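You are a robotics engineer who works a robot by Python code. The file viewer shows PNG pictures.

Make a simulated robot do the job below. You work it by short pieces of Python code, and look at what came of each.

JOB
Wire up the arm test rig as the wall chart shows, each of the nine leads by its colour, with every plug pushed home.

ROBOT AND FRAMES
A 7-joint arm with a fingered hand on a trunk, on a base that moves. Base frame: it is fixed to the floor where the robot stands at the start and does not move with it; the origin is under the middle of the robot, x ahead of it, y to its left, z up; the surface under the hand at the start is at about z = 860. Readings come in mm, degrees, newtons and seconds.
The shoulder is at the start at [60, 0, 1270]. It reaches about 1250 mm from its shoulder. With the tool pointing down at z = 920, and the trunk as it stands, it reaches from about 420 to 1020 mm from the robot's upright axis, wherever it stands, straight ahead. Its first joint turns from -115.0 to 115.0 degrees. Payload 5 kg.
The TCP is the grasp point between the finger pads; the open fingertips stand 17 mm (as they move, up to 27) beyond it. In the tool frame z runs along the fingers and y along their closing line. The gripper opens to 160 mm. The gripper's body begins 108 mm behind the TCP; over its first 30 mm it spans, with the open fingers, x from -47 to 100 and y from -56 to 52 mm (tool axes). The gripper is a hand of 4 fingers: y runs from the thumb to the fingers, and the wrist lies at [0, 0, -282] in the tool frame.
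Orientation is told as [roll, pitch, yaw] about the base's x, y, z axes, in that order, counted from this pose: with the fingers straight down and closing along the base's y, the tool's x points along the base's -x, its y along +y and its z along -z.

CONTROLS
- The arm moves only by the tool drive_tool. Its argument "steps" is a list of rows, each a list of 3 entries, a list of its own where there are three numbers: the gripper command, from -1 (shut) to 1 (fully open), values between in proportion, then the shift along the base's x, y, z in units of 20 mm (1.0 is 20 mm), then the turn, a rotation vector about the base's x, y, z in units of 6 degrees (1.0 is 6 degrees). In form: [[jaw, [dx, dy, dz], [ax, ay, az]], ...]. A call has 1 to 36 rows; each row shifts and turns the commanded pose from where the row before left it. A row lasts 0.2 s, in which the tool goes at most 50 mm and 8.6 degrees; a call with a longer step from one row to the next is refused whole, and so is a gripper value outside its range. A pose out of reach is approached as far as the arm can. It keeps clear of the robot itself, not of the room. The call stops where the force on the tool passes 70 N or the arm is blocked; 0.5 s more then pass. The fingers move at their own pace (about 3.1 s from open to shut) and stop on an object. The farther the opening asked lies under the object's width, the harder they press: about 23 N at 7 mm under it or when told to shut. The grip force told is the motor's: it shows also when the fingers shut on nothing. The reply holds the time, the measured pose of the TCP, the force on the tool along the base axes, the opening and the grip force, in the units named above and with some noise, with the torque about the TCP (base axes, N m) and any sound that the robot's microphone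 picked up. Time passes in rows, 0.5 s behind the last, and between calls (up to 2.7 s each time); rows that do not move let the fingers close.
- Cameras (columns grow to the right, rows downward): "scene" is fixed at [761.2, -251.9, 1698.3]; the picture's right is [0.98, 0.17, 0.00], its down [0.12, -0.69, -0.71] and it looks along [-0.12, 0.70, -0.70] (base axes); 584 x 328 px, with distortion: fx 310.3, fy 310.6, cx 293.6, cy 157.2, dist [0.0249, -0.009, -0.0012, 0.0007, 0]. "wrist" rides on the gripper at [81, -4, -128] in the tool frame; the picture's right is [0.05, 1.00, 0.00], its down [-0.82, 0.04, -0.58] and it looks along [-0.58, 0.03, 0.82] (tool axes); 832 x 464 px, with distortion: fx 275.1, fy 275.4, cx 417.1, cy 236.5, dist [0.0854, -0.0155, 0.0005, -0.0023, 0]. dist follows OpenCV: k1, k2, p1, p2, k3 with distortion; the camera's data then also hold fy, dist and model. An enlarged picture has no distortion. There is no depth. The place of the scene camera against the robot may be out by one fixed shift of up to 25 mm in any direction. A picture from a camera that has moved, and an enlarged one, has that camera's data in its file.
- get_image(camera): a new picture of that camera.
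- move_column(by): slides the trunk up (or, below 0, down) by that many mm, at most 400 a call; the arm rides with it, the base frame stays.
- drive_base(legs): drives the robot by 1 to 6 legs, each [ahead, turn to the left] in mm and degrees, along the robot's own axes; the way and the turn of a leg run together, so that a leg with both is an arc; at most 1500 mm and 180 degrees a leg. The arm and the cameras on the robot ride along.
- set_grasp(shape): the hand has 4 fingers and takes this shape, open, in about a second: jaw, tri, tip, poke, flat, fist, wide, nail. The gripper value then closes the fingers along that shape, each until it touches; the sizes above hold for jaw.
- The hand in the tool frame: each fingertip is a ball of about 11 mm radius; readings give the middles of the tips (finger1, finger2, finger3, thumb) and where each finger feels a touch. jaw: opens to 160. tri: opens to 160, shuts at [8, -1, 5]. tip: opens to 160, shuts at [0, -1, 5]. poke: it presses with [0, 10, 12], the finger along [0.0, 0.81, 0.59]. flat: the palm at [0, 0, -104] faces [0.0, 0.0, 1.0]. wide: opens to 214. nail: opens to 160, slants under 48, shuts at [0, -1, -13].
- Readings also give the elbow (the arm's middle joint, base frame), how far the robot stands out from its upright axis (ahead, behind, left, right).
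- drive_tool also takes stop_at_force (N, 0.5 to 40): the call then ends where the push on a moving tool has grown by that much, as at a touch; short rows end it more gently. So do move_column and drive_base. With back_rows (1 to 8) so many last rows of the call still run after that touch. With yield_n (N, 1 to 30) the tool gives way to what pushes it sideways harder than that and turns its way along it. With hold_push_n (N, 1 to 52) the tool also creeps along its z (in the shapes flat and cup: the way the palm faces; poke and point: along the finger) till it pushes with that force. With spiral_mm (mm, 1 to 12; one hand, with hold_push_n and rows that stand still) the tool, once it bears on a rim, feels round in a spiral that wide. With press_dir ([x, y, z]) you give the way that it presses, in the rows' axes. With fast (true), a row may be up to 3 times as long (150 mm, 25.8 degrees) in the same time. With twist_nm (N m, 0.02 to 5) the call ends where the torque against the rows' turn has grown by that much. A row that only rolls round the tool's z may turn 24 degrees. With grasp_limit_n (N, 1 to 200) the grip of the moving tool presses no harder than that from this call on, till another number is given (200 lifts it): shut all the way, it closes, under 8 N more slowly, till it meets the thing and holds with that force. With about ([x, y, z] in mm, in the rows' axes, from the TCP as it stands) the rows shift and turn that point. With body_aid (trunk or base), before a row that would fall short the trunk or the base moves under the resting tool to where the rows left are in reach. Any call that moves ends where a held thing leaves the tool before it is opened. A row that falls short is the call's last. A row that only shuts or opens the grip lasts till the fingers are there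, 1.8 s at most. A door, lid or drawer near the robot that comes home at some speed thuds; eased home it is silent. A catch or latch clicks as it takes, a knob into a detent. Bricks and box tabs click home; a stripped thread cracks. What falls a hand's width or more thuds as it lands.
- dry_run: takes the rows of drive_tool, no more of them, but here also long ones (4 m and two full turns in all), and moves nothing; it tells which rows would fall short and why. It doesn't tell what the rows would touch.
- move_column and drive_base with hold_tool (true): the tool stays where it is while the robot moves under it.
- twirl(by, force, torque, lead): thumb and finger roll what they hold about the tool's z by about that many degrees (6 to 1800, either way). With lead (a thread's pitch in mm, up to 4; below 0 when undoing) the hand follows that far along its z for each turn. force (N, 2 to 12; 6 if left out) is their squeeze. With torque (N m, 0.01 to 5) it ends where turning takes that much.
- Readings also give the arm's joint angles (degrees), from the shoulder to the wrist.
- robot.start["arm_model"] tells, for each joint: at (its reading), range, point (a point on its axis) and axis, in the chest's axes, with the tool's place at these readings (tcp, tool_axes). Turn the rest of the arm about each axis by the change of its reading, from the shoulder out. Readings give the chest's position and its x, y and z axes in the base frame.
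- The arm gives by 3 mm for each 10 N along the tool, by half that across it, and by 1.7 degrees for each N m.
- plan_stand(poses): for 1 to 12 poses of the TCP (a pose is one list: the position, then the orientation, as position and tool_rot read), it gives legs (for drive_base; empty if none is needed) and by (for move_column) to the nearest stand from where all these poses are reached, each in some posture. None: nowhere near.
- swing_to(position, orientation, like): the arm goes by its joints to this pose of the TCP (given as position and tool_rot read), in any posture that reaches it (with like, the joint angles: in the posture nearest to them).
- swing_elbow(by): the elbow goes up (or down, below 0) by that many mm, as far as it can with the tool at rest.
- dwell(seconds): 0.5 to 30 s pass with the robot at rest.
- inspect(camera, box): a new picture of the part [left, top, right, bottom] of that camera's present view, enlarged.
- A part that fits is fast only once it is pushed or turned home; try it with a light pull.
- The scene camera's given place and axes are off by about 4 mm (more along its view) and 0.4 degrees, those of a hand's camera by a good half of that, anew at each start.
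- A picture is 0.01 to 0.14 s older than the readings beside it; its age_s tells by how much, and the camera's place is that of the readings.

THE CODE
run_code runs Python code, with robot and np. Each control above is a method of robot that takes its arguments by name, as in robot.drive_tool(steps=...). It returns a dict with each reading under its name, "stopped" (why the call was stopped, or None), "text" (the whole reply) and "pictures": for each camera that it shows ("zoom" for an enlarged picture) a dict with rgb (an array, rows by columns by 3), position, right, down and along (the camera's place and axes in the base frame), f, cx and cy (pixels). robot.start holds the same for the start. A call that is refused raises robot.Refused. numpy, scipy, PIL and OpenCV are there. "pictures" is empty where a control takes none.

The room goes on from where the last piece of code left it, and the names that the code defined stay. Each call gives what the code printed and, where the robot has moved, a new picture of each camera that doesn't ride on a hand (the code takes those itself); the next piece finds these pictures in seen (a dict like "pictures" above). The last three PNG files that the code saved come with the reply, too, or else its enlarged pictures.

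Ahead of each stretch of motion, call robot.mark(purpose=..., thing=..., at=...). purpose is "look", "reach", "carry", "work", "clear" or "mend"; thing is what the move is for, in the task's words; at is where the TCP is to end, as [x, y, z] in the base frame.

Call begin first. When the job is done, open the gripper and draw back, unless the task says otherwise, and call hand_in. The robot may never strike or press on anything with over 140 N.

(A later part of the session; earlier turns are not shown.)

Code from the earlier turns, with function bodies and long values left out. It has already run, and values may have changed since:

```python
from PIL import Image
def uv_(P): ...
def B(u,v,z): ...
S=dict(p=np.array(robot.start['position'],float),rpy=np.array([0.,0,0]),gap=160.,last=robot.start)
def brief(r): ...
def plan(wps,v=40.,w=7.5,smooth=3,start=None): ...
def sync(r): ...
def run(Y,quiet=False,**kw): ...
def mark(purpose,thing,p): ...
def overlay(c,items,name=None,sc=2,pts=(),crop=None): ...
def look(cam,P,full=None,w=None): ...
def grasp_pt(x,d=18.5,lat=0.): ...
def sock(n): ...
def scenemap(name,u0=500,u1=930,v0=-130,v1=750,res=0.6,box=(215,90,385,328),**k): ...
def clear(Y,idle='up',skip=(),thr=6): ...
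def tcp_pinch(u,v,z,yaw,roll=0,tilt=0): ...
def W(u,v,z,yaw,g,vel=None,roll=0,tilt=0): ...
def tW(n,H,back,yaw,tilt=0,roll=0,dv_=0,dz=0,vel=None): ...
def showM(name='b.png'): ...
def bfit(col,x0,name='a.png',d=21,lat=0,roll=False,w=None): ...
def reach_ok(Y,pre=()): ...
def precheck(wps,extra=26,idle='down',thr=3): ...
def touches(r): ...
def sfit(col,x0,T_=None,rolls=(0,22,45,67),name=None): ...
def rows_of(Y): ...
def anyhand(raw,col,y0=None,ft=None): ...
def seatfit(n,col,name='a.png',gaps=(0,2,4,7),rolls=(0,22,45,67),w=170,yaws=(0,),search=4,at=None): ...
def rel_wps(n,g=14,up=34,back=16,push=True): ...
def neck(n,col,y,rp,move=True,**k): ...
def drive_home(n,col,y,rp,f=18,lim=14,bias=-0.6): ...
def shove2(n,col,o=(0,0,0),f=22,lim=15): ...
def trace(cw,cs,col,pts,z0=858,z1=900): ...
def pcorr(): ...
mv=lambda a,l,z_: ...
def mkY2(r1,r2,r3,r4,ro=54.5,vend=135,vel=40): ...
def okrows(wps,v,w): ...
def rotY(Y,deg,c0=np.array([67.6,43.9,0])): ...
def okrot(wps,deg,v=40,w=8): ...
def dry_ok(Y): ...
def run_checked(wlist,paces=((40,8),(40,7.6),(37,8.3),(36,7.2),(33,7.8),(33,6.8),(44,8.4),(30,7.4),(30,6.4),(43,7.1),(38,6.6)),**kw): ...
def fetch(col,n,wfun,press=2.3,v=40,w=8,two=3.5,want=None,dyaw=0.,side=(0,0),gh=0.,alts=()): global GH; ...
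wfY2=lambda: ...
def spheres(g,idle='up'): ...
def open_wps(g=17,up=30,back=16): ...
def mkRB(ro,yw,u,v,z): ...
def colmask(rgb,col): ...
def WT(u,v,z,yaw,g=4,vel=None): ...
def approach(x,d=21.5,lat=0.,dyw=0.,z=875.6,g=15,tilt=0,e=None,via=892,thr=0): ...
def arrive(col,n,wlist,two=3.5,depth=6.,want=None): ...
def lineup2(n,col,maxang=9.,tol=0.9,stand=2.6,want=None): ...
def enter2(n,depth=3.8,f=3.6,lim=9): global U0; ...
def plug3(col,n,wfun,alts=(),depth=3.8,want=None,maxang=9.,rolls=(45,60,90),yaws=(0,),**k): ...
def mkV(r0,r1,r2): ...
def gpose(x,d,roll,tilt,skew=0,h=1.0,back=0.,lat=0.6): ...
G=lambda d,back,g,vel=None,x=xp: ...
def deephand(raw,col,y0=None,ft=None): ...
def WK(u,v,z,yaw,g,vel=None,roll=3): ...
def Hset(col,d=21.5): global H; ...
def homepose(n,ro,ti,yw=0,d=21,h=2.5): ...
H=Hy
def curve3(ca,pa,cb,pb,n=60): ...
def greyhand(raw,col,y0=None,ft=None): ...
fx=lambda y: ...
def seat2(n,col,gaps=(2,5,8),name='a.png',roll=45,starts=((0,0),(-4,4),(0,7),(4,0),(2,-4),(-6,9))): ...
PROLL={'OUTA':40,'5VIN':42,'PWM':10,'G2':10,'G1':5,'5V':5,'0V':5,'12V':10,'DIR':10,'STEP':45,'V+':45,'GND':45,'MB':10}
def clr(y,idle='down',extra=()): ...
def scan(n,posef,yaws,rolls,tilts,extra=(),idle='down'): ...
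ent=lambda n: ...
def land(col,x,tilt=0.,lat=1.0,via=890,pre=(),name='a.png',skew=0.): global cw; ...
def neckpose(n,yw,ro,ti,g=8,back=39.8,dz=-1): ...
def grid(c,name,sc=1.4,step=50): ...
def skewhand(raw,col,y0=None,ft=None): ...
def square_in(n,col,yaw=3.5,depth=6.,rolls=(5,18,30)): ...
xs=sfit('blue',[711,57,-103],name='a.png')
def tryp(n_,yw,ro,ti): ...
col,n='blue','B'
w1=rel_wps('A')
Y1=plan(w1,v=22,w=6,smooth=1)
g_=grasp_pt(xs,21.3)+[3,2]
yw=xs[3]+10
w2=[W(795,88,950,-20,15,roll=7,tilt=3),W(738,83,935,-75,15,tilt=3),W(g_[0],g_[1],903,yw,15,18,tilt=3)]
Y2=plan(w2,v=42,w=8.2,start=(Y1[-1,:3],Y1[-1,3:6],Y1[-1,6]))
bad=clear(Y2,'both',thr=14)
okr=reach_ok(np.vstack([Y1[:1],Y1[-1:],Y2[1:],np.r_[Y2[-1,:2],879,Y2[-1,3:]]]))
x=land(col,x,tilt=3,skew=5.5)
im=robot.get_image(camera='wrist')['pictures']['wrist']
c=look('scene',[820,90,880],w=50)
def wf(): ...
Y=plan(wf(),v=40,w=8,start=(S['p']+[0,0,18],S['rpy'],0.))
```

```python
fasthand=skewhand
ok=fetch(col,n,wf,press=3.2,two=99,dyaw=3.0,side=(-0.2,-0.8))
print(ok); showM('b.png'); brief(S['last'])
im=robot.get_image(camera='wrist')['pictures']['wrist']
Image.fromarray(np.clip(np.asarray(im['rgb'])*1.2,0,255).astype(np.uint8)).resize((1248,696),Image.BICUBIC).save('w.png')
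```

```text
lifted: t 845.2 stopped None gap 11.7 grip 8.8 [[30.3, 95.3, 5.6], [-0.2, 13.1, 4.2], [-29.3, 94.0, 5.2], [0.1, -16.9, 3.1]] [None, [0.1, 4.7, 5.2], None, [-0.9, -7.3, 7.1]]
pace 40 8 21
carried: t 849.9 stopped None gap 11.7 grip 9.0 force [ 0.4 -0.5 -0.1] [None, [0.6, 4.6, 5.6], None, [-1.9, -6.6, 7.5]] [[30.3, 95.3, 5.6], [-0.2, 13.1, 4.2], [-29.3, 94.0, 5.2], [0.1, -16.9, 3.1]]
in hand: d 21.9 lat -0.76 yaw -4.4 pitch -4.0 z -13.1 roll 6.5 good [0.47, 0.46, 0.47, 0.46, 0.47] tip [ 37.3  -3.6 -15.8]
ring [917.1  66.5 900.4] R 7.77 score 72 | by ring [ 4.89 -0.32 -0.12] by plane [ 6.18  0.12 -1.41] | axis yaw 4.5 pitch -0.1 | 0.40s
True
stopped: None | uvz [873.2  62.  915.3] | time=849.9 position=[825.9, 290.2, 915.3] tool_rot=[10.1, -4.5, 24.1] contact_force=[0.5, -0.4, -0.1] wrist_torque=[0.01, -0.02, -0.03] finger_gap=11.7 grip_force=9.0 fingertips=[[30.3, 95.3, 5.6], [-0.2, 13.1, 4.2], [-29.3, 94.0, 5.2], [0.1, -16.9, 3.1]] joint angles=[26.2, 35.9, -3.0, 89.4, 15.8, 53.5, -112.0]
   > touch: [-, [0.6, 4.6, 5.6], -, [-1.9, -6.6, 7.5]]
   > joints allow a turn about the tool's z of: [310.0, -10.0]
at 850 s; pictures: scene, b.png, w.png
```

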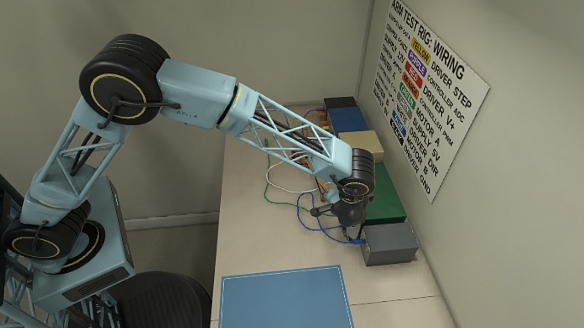

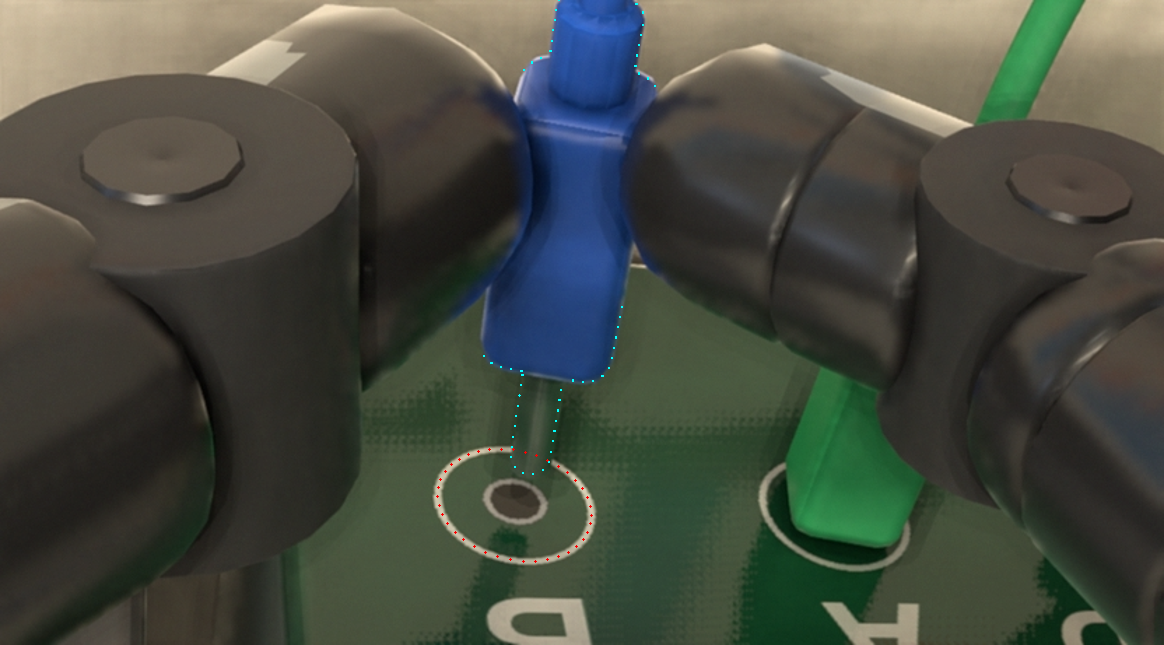

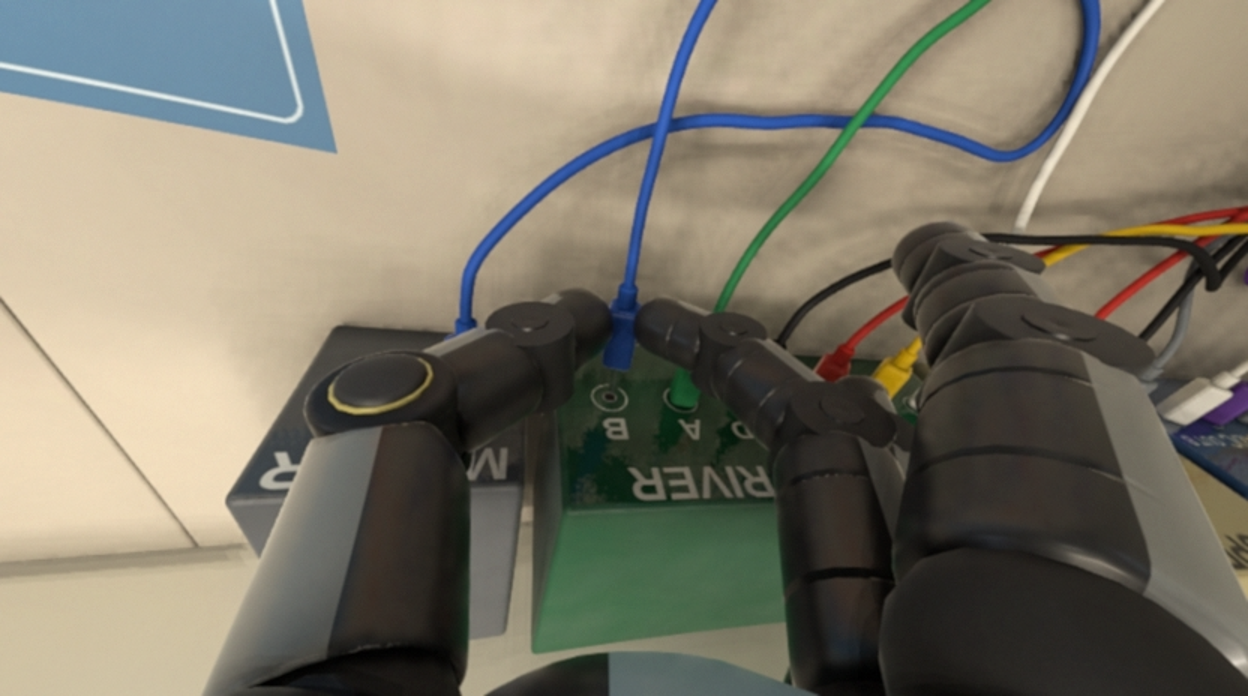

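```python
y,rp=square_in(n,col,3.0,6.8)
```

```text
[10.  -4.5 22.1] [884.7  62.4 911.9] [(2.2, 'driver', 'idle'), (6.5, 'plug A', 'finger'), (7.1, 'plug V+', 'idle'), (10.1, 'plug MB', 'thumb')]
in hand: d 21.8 lat -0.77 yaw -4.5 pitch -3.4 z -13.2 roll 6.9 good [0.47] tip [ 37.3  -3.7 -15.4]
ring [917.1  64.6 900.2] R 7.70 score 76 | by ring [ 3.58 -0.2   0.16] by plane [ 3.72 -0.15  0.02] | axis yaw 2.8 pitch 0.4 | 0.23s
enter: t 852.2 stopped stopped in row 6: the force on the tool changed by as much a depth 6.7 force [-0.9 -1.4  0.2] torque [0.02, -0.01, -0.02] gap 11.6
stopped: stopped in row 6: the force on the tool changed by as much as was asked; the commanded pose now lies on the row's line, as far along as the tool got | uvz [884.4  63.2 912.5] | time=852.2 position=[836.4, 294.3, 912.5] tool_rot=[10.0, -4.6, 22.5] contact_force=[-0.5, -1.6, 0.2] wrist_torque=[0.02, -0.01, -0.02] finger_gap=11.6 grip_force=8.9 fingertips=[[30.3, 95.3, 5.6], [-0.2, 13.1, 4.2], [-29.3, 94.0, 5.2], [0.1, -16.9, 3.1]] joint angles=[25.9, 36.9, -3.3, 87.8, 15.9, 53.9, -110.3]
   > touch: [-, [0.1, 4.8, 5.7], -, [-0.6, -6.8, 7.3]]
   > joints allow a turn about the tool's z of: [310.0, 0.0]
   > stopped in row 6: the force on the tool changed by as much as was asked; the commanded pose now lies on the row's line, as far along as the tool got
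seat B ring [917.1  66.8 900.4] 64 | gap 10.6 yaw 3.2 pitch 0.6 roll 18 good 0.51 | rear - pinch [-4.9  0.7 -9.1]
at 852 s; pictures: scene, b.png, a.png
```

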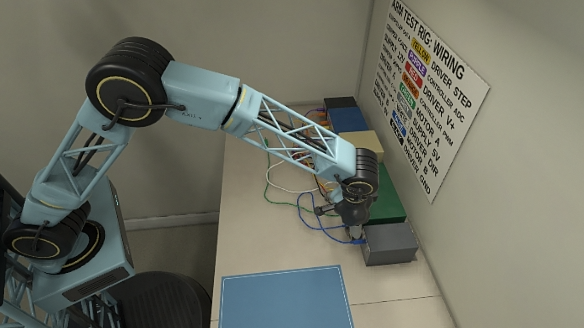

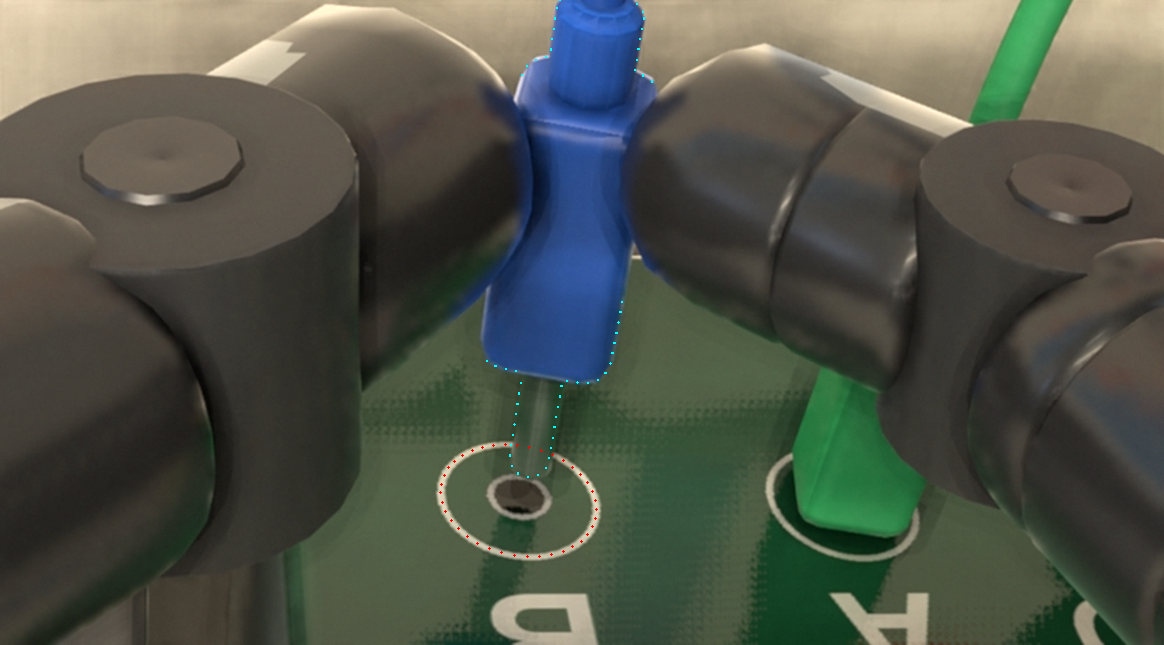

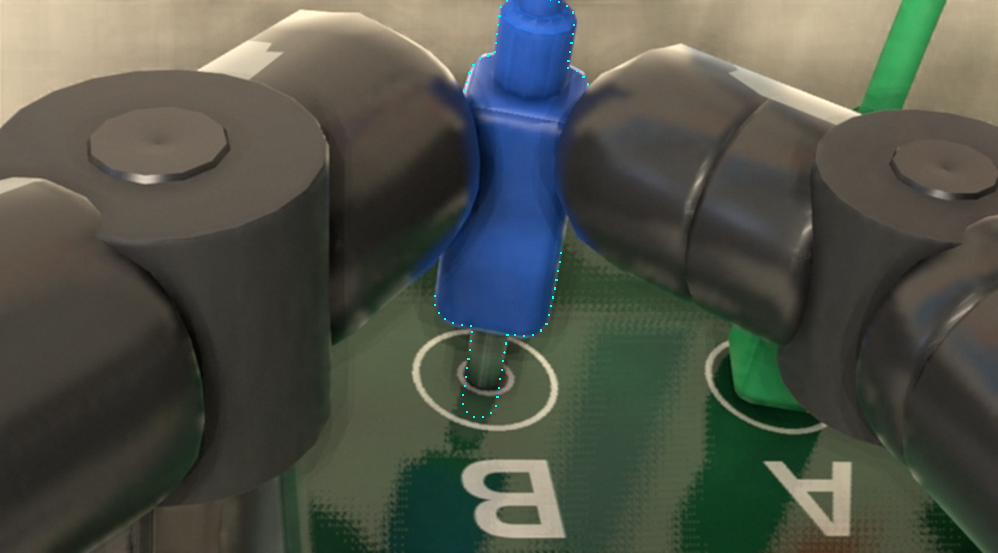

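```python
fasthand=anyhand
y,rp=neck(n,col,y,rp,dyaw=-1.0,droll=2.8,dtilt=0.5)
y2,rp2=seat2(n,col,gaps=(8,11),roll=y[5],starts=((0,0),(4,2),(8,4),(2,6),(-3,3)),name='b.png')
brief(S['last'])
```

```text
clear: {'driver': (3.2, 'idle', 0), 'plug MB': (3.5, 'thumb', 8), 'plug V+': (2.6, 'idle', 8), 'plug A': (4.6, 'finger', 0)} of 9
behind 855.3 None [None, None, None, None] [ 0.1 -0.4  0.5]
seat B ring [917.1  66.4 901.1] 69 | gap 11.9 yaw 3.8 pitch 0.9 roll 16 good 0.53 | rear - pinch [11.4 -0.3  0.4]
[([9.4, -0.5, -0.2, 1.0, 9.1, 17.7], 0.52), ([8.4, -0.3, -0.1, 0.7, 13.8, 17.0], 0.51), ([9.0, -0.3, -0.1, 1.3, 11.4, 16.8], 0.5), ([9.7, -0.3, -0.1, 2.4, 8.4, 16.4], 0.5)]
ring [917.1  66.4 901.1] pinch [866.6  63.5 899.8] rear-pinch [14.2  1.6 -4.7]
stopped: None | uvz [866.   62.6 904. ] | time=855.3 position=[818.8, 288.9, 904.0] tool_rot=[12.7, -5.3, 20.9] contact_force=[0.2, -0.4, 0.5] wrist_torque=[0.02, 0.0, -0.05] finger_gap=0.0 grip_force=13.0 fingertips=[[30.1, 118.0, -8.6], [0.5, 9.0, 7.2], [-29.7, 121.7, -12.0], [0.3, -14.2, 5.7]] joint angles=[26.9, 35.6, -3.3, 91.9, 20.0, 51.4, -113.2]
   > mean force: [-0.45, -0.13, -0.03]
   > joints allow a turn about the tool's z of: [310.0, 0.0]
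at 855 s; pictures: scene, a.png, b.png
```

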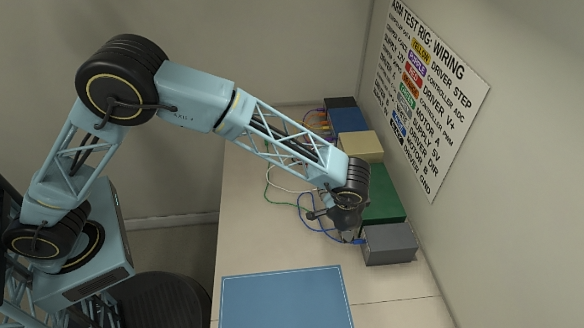

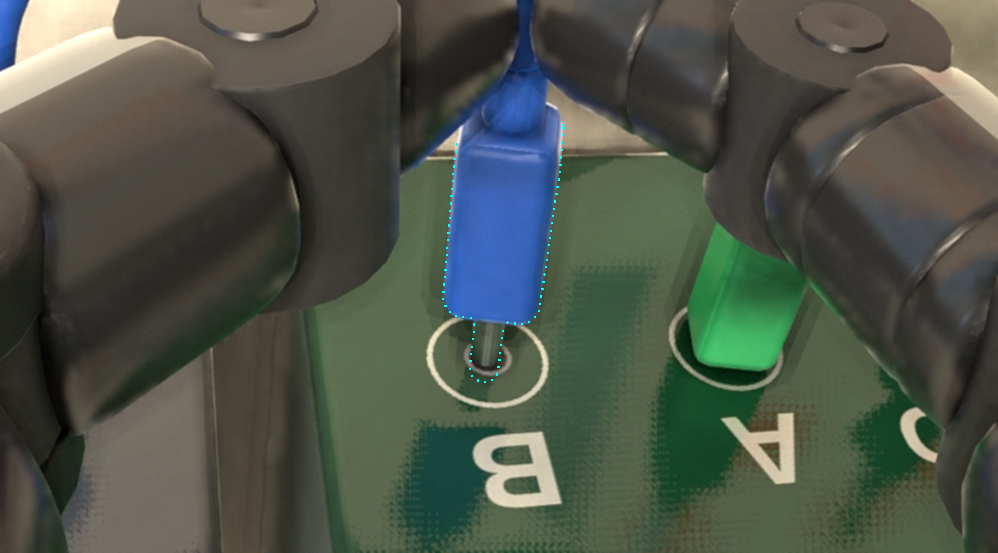

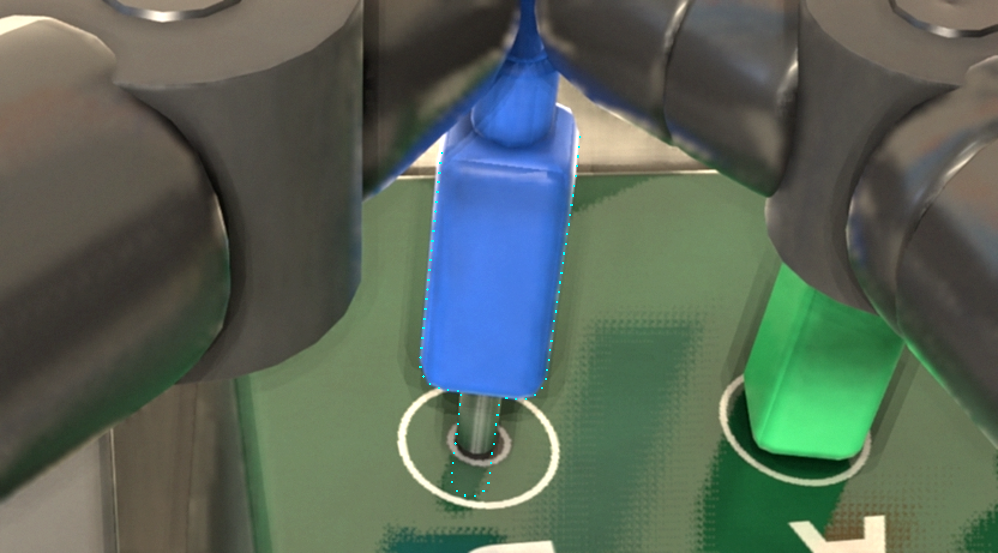

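```python
mark('work','blue plug into DRIVER B',S['p']+B(15,2,3))
y,rp=drive_home(n,col,y2,rp2+[0,0.3,2.0]); brief(S['last'])
```

```text
line up 1.9 3.1 ahead 9.0
in line 856.8 None [-9.   0.5  0.4]
seat B ring [917.1  66.  900.8] 50 | gap 6.3 yaw 1.1 pitch -0.2 roll 5 good 0.54 | rear - pinch [10.1 -0.8 -1.4]
press 858.7 None [-16.   -0.1   1.3] [None, None, None, [-8.4, -6.6, 6.1]] SNAP
seat B ring [917.1  66.2 901. ] 35 | gap 0.7 yaw 0.8 pitch -0.1 roll 8 good 0.55 | rear - pinch [ 7.9 -0.5  0. ]
stopped: None | uvz [879.1  64.7 906.4] | time=858.7 position=[830.9, 294.4, 906.4] tool_rot=[12.8, -4.8, 21.2] contact_force=[-15.4, -4.3, 1.3] wrist_torque=[-0.05, 0.06, -0.02] finger_gap=0.0 grip_force=14.0 fingertips=[[29.2, 102.2, 1.2], [0.5, 9.0, 7.2], [-29.9, 94.5, 4.9], [-0.2, -13.1, 5.1]] joint angles=[26.7, 37.1, -3.3, 88.9, 19.6, 53.2, -112.3]
   > mean force: [-11.24, -3.73, 0.99]
   > touch: [-, -, -, [-8.4, -6.6, 6.1]]
   > joints allow a turn about the tool's z of: [310.0, 0.0]
   > heard: snap
at 859 s; pictures: scene, b.png, a.png
```

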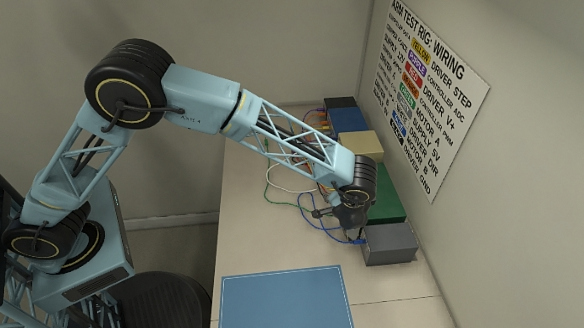

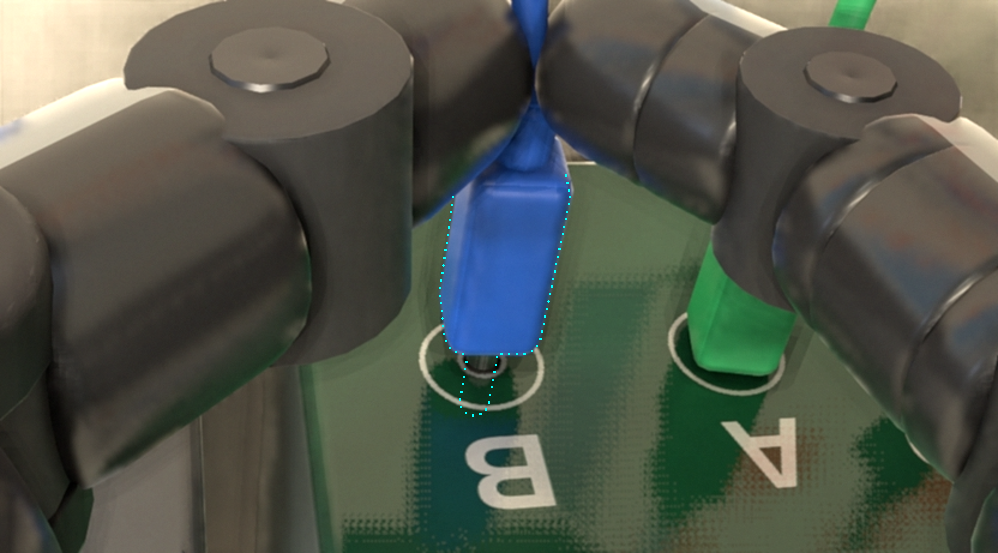

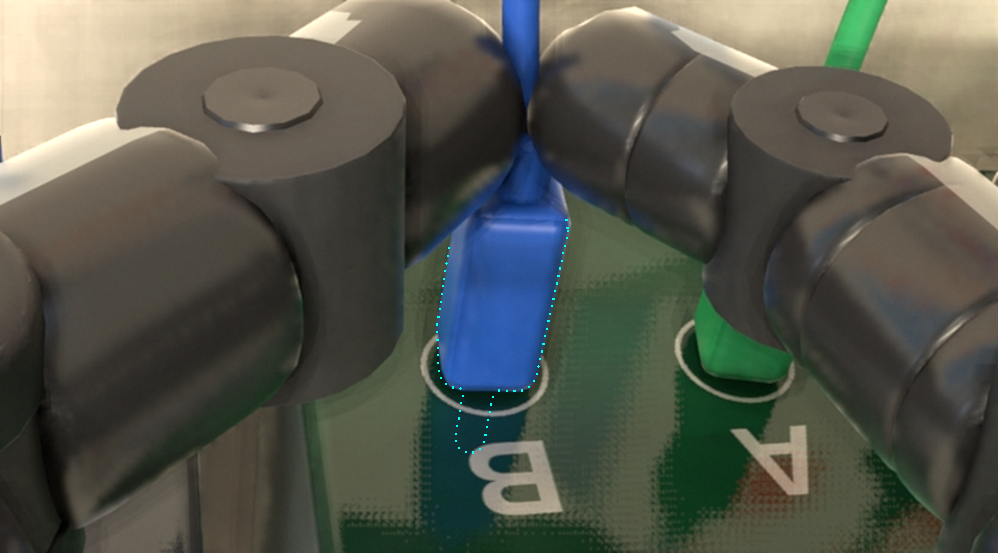

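```python
PROLL['B']=8
T=scenemap('m.png')
xs=sfit('green',[656,515,92],name='a.png')
print(S['last']['joint angles'])
```

```text
scene fit green [655.2 527.2 866.4  92.1   0.   -2.2] [(0.27, -2), (0.24, 12), (0.15, 40), (0.18, -18)]
[26.7, 37.1, -3.3, 88.9, 19.6, 53.2, -112.3]
at 859 s; pictures: m.png, a.png
```

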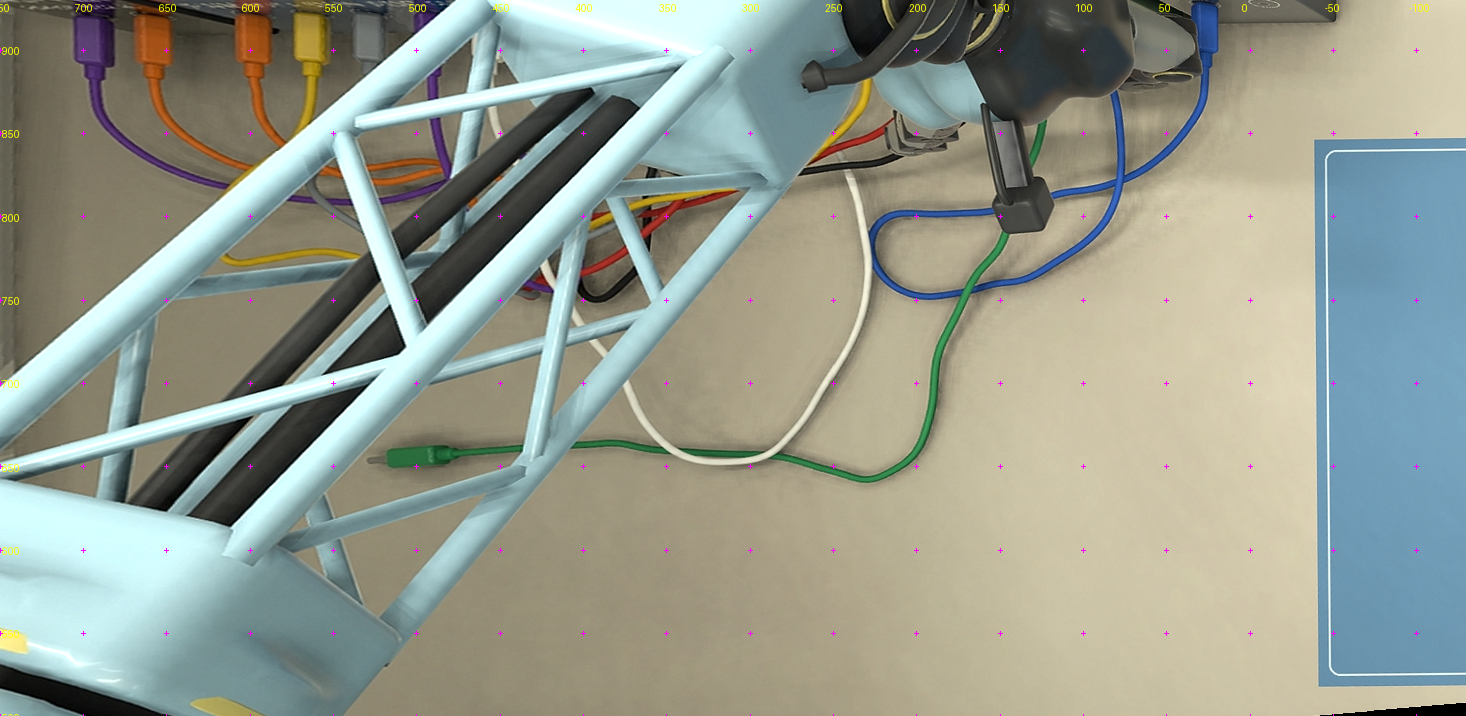

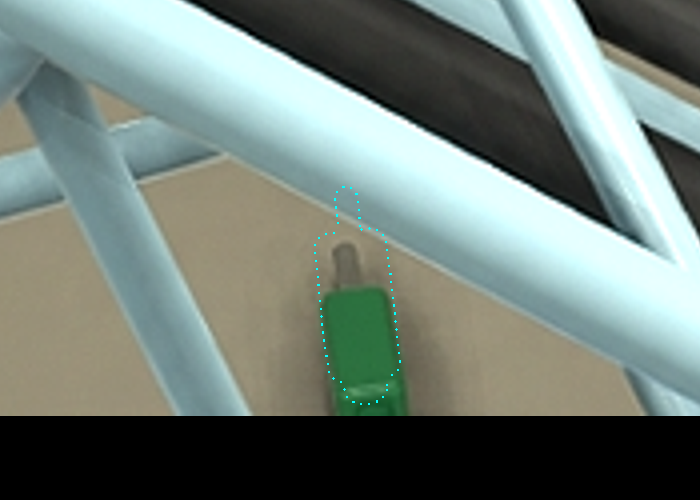

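```python
col,n='green','MA'
cs=look('scene',[656,500,866],w=40); xs=sfit('green',[655.5,513,92],T_=[cs],name='a.png',rolls=(0,22))
w1=rel_wps('B'); Y1=plan(w1,v=22,w=6,smooth=1); print([clr(y_,'both')[:2] for y_ in Y1[1::2]])
g_=grasp_pt(xs,21.3)+[0.5,1.5]
for yw in (xs[3]+9,xs[3]+4,xs[3]):
    w2=[W(800,130,955,10,15,roll=7,tilt=3),W(715,330,955,45,15,tilt=3),W(665,470,930,yw-10,15,tilt=3),W(g_[0],g_[1],903,yw,15,18,tilt=3)]
    for v_,w_ in ((42,8.2),(36,7.2),(30,6.4)):
        Y2=plan(w2,v=v_,w=w_,start=(Y1[-1,:3],Y1[-1,3:6],Y1[-1,6]))
        print(round(yw),v_,len(Y2),reach_ok(np.vstack([Y1[:1],Y1[-1:],Y2[1:],np.r_[Y2[-1,:2],879,Y2[-1,3:]]])))
clear(Y2,'both',thr=14)
```

```text
scene fit green [655.6 511.9 866.6  94.2   0.   -3.6] [(0.39, -4), (0.23, 12)]
[[(-1.3, 'plug B', 'thumb'), (5.7, 'plug V+', 'idle')], [(4.9, 'plug B', 'thumb'), (8.0, 'plug A', 'finger')], [(27.2, 'driver', 'idle'), (28.6, 'plug B', 'nail')]]
103 42 19 True
103 36 21 True
103 30 23 True
98 42 18 True
98 36 20 True
98 30 23 True
94 42 18 True
94 36 20 True
94 30 22 True
clear: {} of 22
at 859 s; pictures: scene, a.png
```

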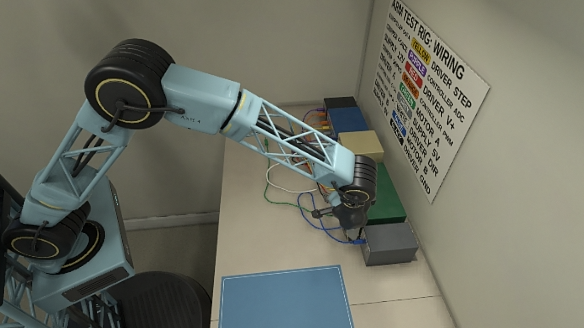

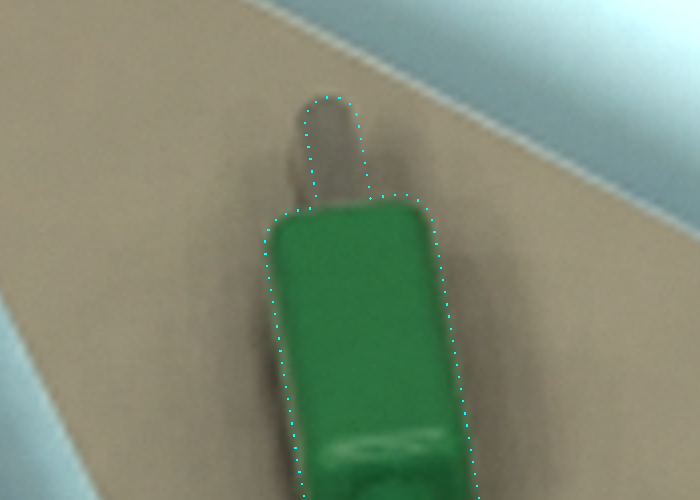

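```python
yw=xs[3]+8.5
w2=[W(800,130,955,10,15,roll=7,tilt=3),W(715,330,955,45,15,tilt=3),W(665,470,930,yw-10,15,tilt=3),W(g_[0],g_[1],903,yw,15,18,tilt=3)]
mark('clear','blue plug at DRIVER B',Y1[-1,:3]); r=run(Y1,quiet=True); print(r['time'],r['stopped'],uv_(r['contact_force']).round(1),touches(r))
if not r['stopped']:
    yA,_=seatfit('B','blue','b.png',gaps=(0,2),rolls=(5,20),w=170)
    mark('reach','green plug',w2[-1][0]); r=run_checked([w2],paces=((42,8.2),(40,8),(37,8.3),(36,7.2)))
    S['p']=np.array(r['position'])+[0,0,0.8]
    x,off,dy,cw=bfit(col,np.r_[xs[:2]+[0.5,1.5],866.2,xs[3],0,0],'a.png',d=21.5,roll=True,w=200)
    T=scenemap('m.png')
```

```text
860.8 None [-0.5 -0.4  0.4] [None, None, None, None]
seat B ring [917.1  66.1 901.1] 36 | gap 0.4 yaw 0.4 pitch 0.3 roll 7 good 0.54 | rear - pinch [ 25.9   7.3 -32. ]
pace 42 8.2 18
stopped: None | uvz [661.2 492.5 906.5] | time=864.9 position=[507.8, 649.5, 906.5] tool_rot=[-0.1, -3.6, 118.1] contact_force=[-0.6, -0.3, -0.1] wrist_torque=[-0.01, 0.0, 0.02] finger_gap=16.4 grip_force=0.0 fingertips=[[30.4, 124.9, -15.5], [0.5, 18.4, 5.6], [-29.7, 125.5, -14.8], [0.1, -19.7, 4.4]] joint angles=[-0.1, 32.5, 18.1, 97.9, -8.4, 49.5, -146.9]
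   > joints allow a turn about the tool's z of: [150.0, -50.0]
   err [ 3.1  1.5 -1.4] rows 18
bench fit green [ 6.576e+02  5.121e+02  8.651e+02  9.460e+01 -1.000e-01  4.500e+00] good 0.40 off [-2.2 -1.7] = ahead/left [-1.5  2.3] dyaw -8.3 pinch [661.5 492.3 902.1]
at 865 s; pictures: scene, b.png, a.png, m.png
```

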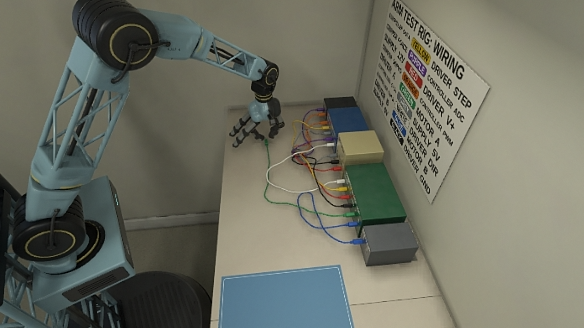

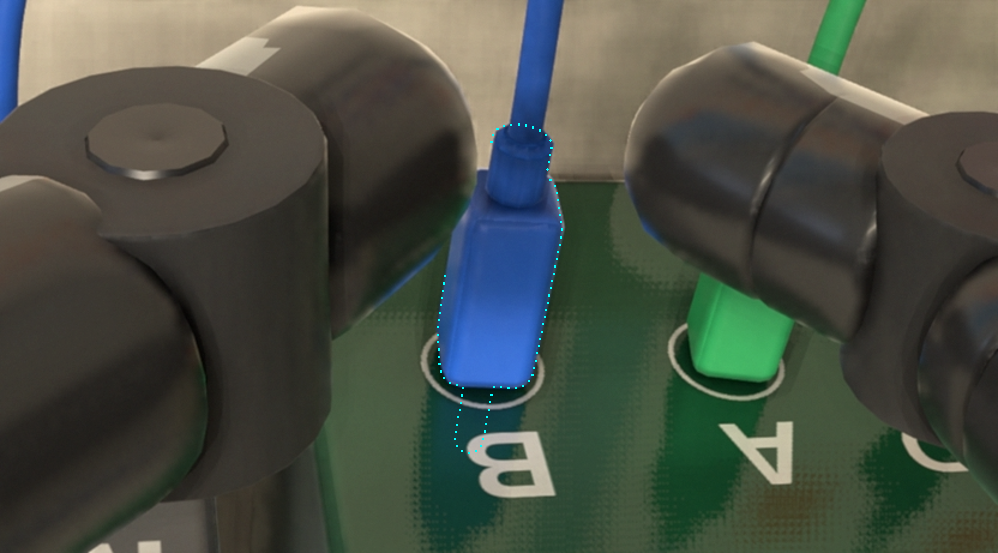

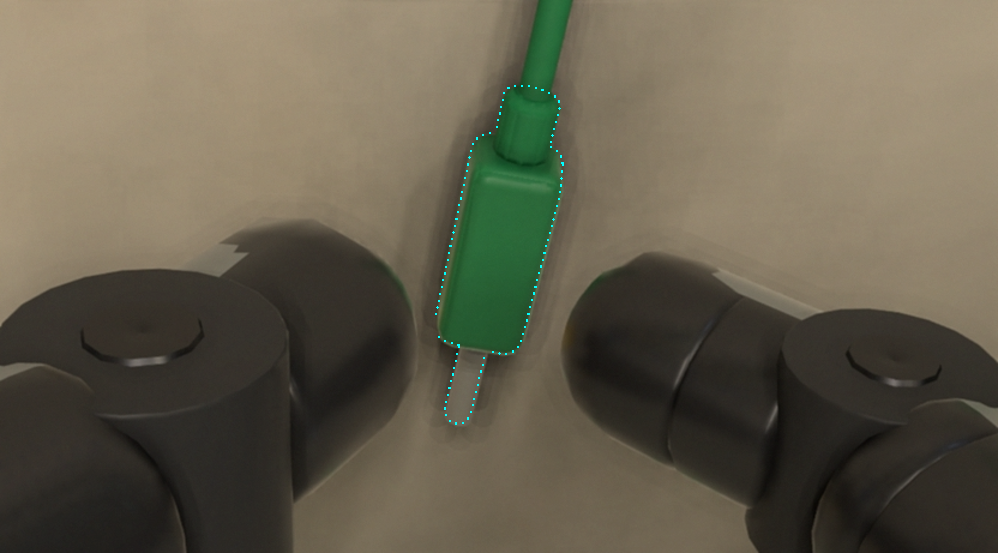

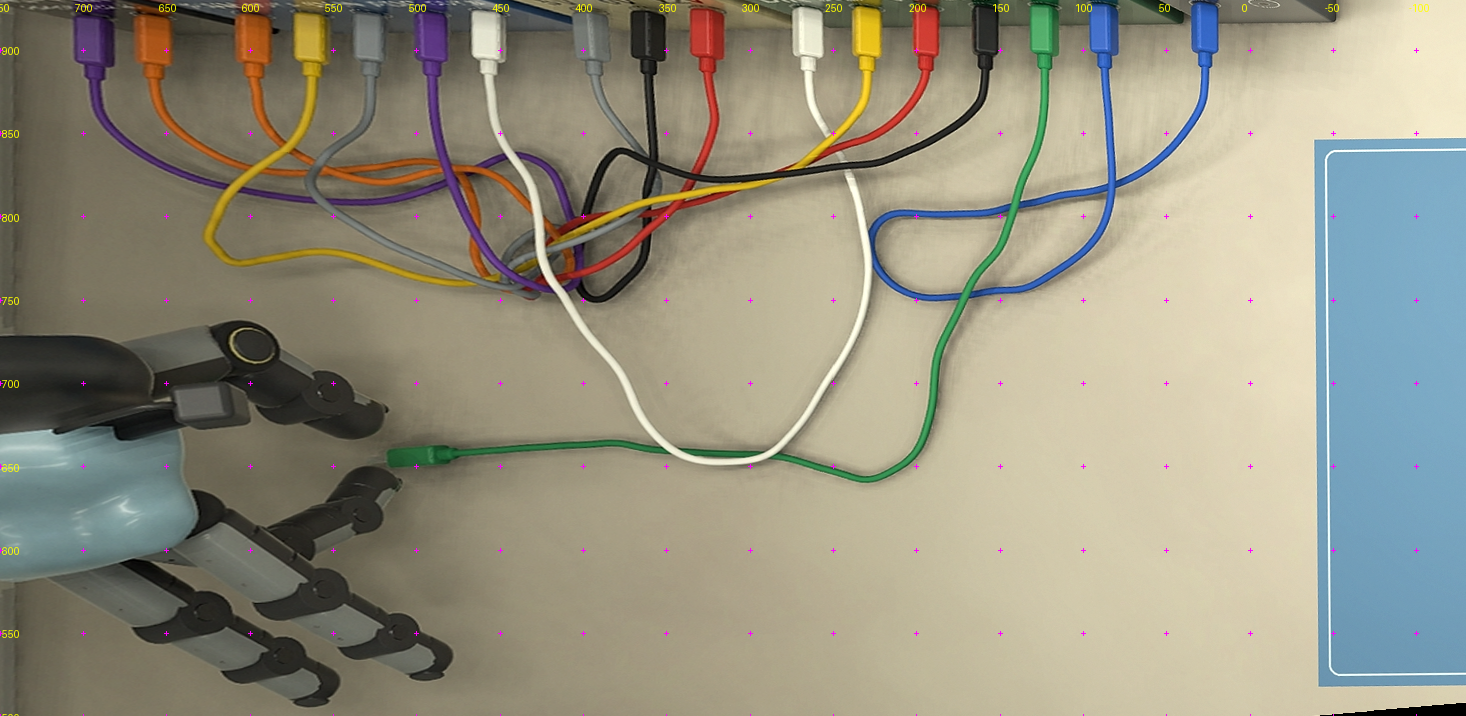

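```python
x=land(col,x,tilt=3,skew=8.5)
Hset('green',21.3); H['tip'][2]=-15.6; H['tip'][1]=-0.8-37*np.sin(np.radians(4.4)); SKEW=-4.5
def wf(): return [W(620,472,915,93,0,tilt=3),W(598,380,938,64,0,tilt=3),W(600,230,945,34,0,tilt=3),W(650,65,945,13,0,tilt=3,roll=3),W(745,-38,947,8,0,tilt=3,roll=9),tW(n,H,40,8.5,4.5,14,dz=34,dv_=-8),tW(n,H,16,8.5,4.5,14,dz=20,vel=20),tW(n,H,8,8.5,4.5,14,dz=5,vel=12),tW(n,H,7,8.5,4.5,14,vel=6)]
print(precheck(wf()))
Y=plan(wf(),v=40,w=8,start=(S['p']+[0,0,18],S['rpy'],0.))
for y_ in Y[-8:]: print(uv_(y_[:3]).round(0),clr(np.r_[y_[:6],11],'down')[:3])
```

```text
bench fit green [ 6.587e+02  5.109e+02  8.650e+02  9.430e+01 -2.000e-01  2.600e+00] good 0.38 off [-0.1 -0.3] = ahead/left [-0.3  0.2] dyaw -8.4 pinch [659.4 489.6 877.9]
stopped: stopped in row 3: the force on the tool changed by as much as was asked; the commanded pose now lies on the row's line, as far along as the tool got | uvz [656.8 490.6 878.2] | time=867.7 position=[504.1, 646.5, 878.2] tool_rot=[-0.1, -3.6, 118.1] contact_force=[0.3, -0.3, 0.9] wrist_torque=[0.02, -0.03, -0.02] finger_gap=16.8 grip_force=0.0 fingertips=[[30.4, 124.9, -15.5], [0.5, 18.4, 5.6], [-29.7, 125.5, -14.8], [0.1, -19.7, 4.4]] joint angles=[-0.3, 34.0, 17.9, 99.5, -9.2, 46.4, -146.3]
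   > touch: [-, -, -, [8.1, -21.3, 19.1]]
   > joints allow a turn about the tool's z of: [150.0, -50.0]
   > stopped in row 3: the force on the tool changed by as much as was asked; the commanded pose now lies on the row's line, as far along as the tool got
   err [0. 0. 0.] rows 3
bench fit green [ 6.581e+02  5.121e+02  8.648e+02  9.450e+01 -3.000e-01  2.400e+00] good 0.41 off [ 0.3 -0.2] = ahead/left [-0.3 -0.3] dyaw -8.2 pinch [658.5 490.8 874.2]
clear: {} of 25
26 rows
True
[757. -32. 951.] [(67.8, 'bench', 'nail'), (112.2, 'plug B', 'idle'), (116.4, 'plug A', 'idle')]
[793. -39. 950.] [(66.0, 'bench', 'nail'), (83.8, 'plug B', 'idle'), (91.8, 'plug A', 'idle')]
[826. -38. 946.] [(60.8, 'plug B', 'idle'), (61.7, 'bench', 'nail'), (61.7, 'plug MB', 'nail')]
[850. -36. 939.] [(39.1, 'plug MB', 'nail'), (40.2, 'driver', 'idle'), (45.6, 'plug B', 'idle')]
[863. -33. 930.] [(24.2, 'plug MB', 'nail'), (27.0, 'driver', 'idle'), (33.2, 'plug B', 'idle')]
[870. -32. 921.] [(15.7, 'plug MB', 'nail'), (20.3, 'driver', 'idle'), (23.1, 'plug B', 'idle')]
[872. -32. 915.] [(13.3, 'plug MB', 'nail'), (17.2, 'plug B', 'idle'), (17.8, 'driver', 'idle')]
[873. -32. 913.] [(12.9, 'plug MB', 'nail'), (15.1, 'plug B', 'idle'), (17.3, 'driver', 'idle')]
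at 868 s; pictures: scene, a.png
```

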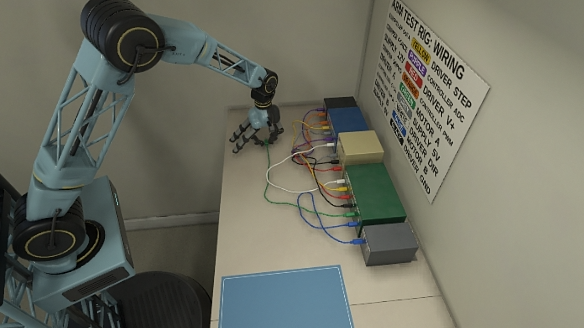

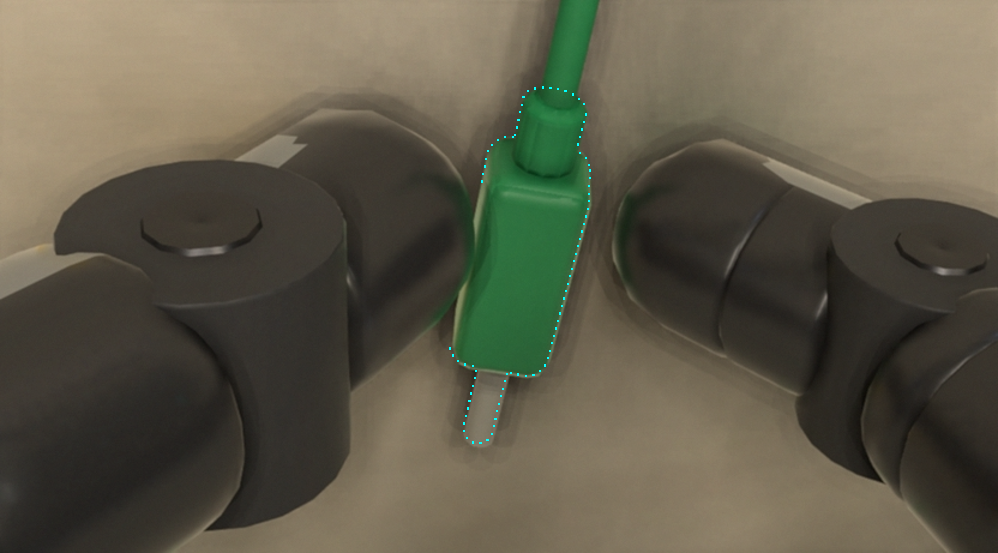

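```python
fasthand=skewhand
ok=fetch(col,n,wf,press=3.2,two=99,dyaw=0.5)
print(ok); showM('b.png'); brief(S['last'])
im=robot.get_image(camera='wrist')['pictures']['wrist']
Image.fromarray(np.clip(np.asarray(im['rgb'])*1.2,0,255).astype(np.uint8)).resize((1248,696),Image.BICUBIC).save('w.png')
```

```text
lifted: t 870.1 stopped None gap 13.4 grip 9.0 [[29.7, 98.9, 2.9], [-0.3, 12.6, 4.1], [-30.0, 99.2, 2.4], [0.8, -17.2, 2.4]] [None, [1.1, 3.7, 5.2], None, [-1.1, -8.3, 6.9]]
pace 40 8 25
carried: t 875.2 stopped stopped in row 24: the held thing left the tool; the commanded pose is now the measured one gap 0.0 grip 1.1 force [0.5 0.1 0.1] [None, None, None, None] [[29.2, 123.6, -13.6], [-0.4, 9.2, 6.1], [-29.5, 123.7, -14.3], [-0.5, -12.9, 4.7]]
CARRY ENDED
False
Traceback (most recent call last):
  File "code419", line 3, in <module>
    print(ok); showM('b.png'); brief(S['last'])
               ~~~~~^^^^^^^^^
  File "code105", line 70, in showM
    I=overlay(H['h'],[(H['x'],H['col'])],None,1.4); D=ImageDraw.Draw(I); Q=M['f']['P']
              ~^^^^^
KeyError: 'h'
at 875 s; pictures: scene
```

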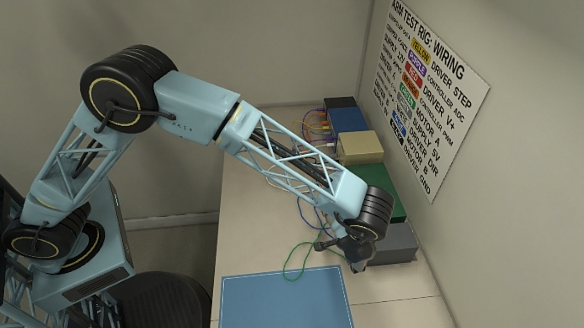

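```python
brief(S['last'])
im=robot.get_image(camera='wrist')['pictures']['wrist']
Image.fromarray(np.clip(np.asarray(im['rgb'])*1.2,0,255).astype(np.uint8)).resize((1248,696),Image.BICUBIC).save('w.png')
T=scenemap('m.png',u0=520,u1=930,v0=-160,v1=400,res=0.5)
```

```text
stopped: stopped in row 24: the held thing left the tool; the commanded pose is now the measured one | uvz [865.6 -30.8 927.5] | time=875.2 position=[843.0, 198.7, 927.5] tool_rot=[14.5, -3.6, 23.4] contact_force=[0.5, 0.2, 0.1] wrist_torque=[0.02, 0.05, 0.02] finger_gap=0.0 grip_force=1.1 fingertips=[[29.2, 123.6, -13.6], [-0.4, 9.2, 6.1], [-29.5, 123.7, -14.3], [-0.5, -12.9, 4.7]] joint angles=[27.2, 37.4, -14.7, 86.7, 27.0, 61.8, -126.8]
   > joints allow a turn about the tool's z of: [320.0, 0.0]
   > stopped in row 24: the held thing left the tool; the commanded pose is now the measured one
at 875 s; pictures: w.png, m.png
```

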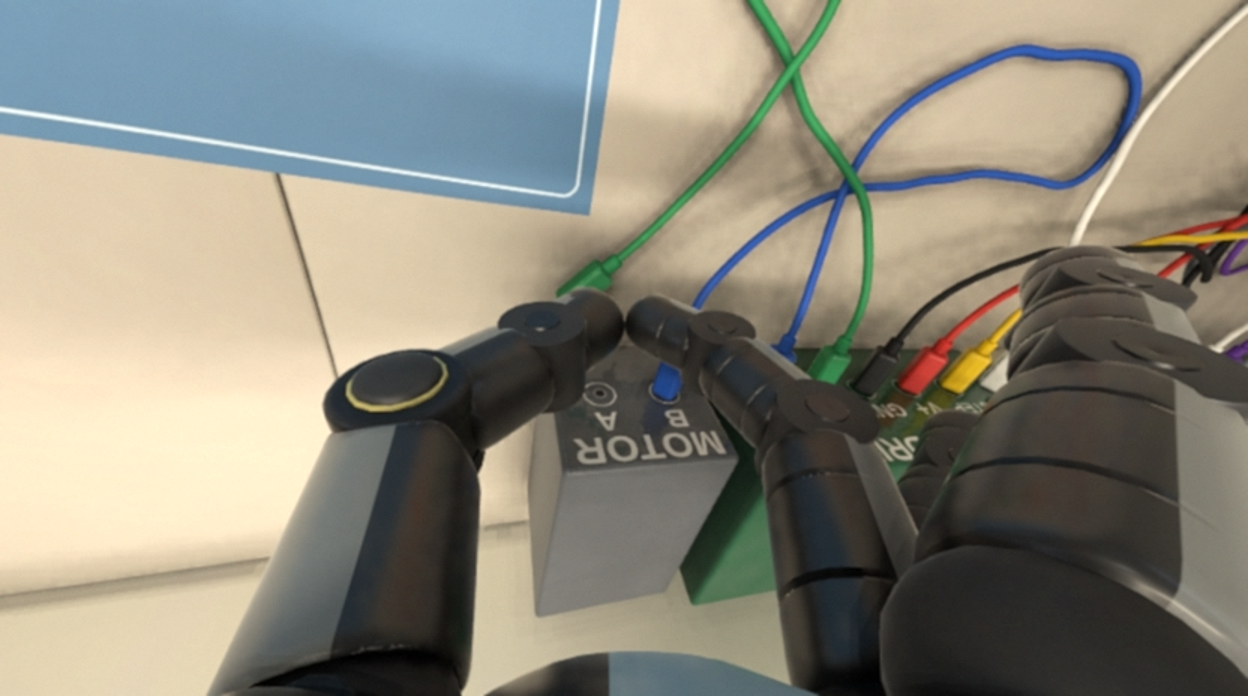

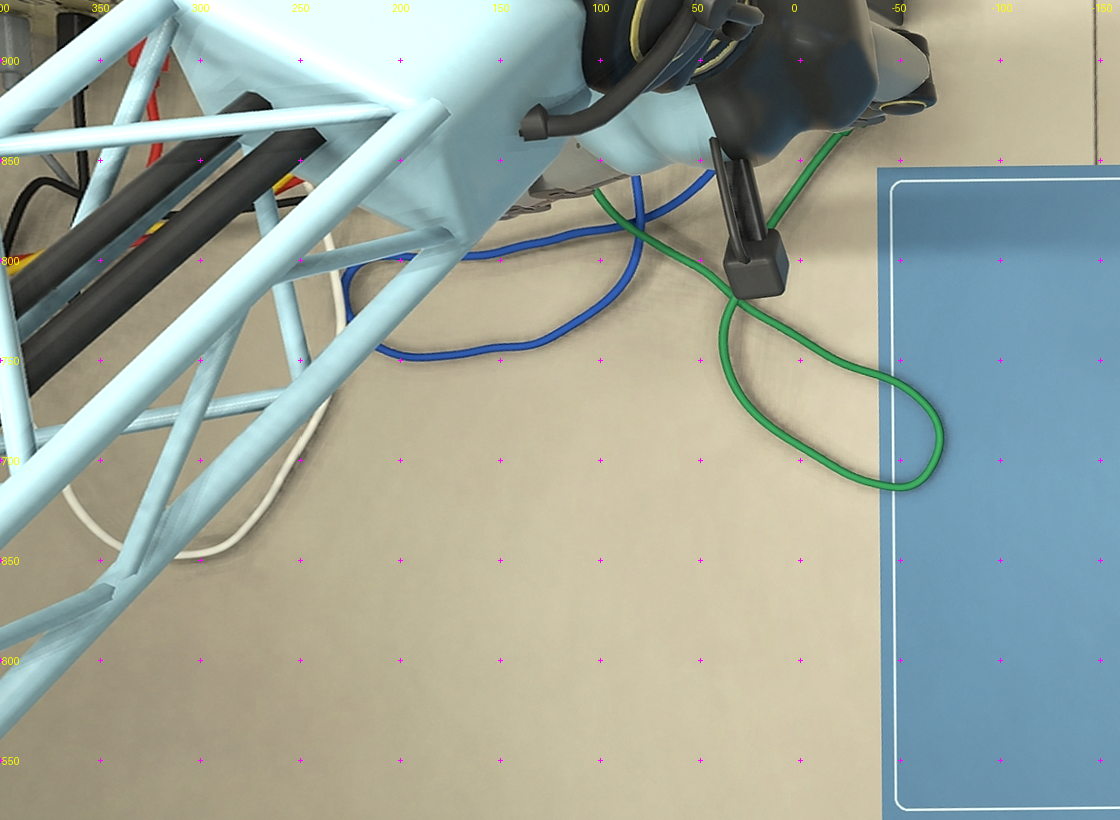

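```python
fasthand=anyhand
cs_=look('scene',[755,-5,866],w=72); grid(cs_,'b.png',2)
cw_=look('wrist',[800,20,866],w=330); grid(cw_,'a.png',1.5)
xg,_,_,_=bfit('green',[885,-50,866.2,-42,0,0],'c.png',roll=True,w=150)
```

```text
bench fit green [ 8.912e+02 -4.210e+01  8.659e+02 -4.170e+01 -1.000e-01  8.700e+00] good 0.47 off [9.4 1.3] = ahead/left [6.1 7.2] dyaw -49.9 pinch [866.2 -29.4 922.3]
at 875 s; pictures: b.png, a.png, c.png
```

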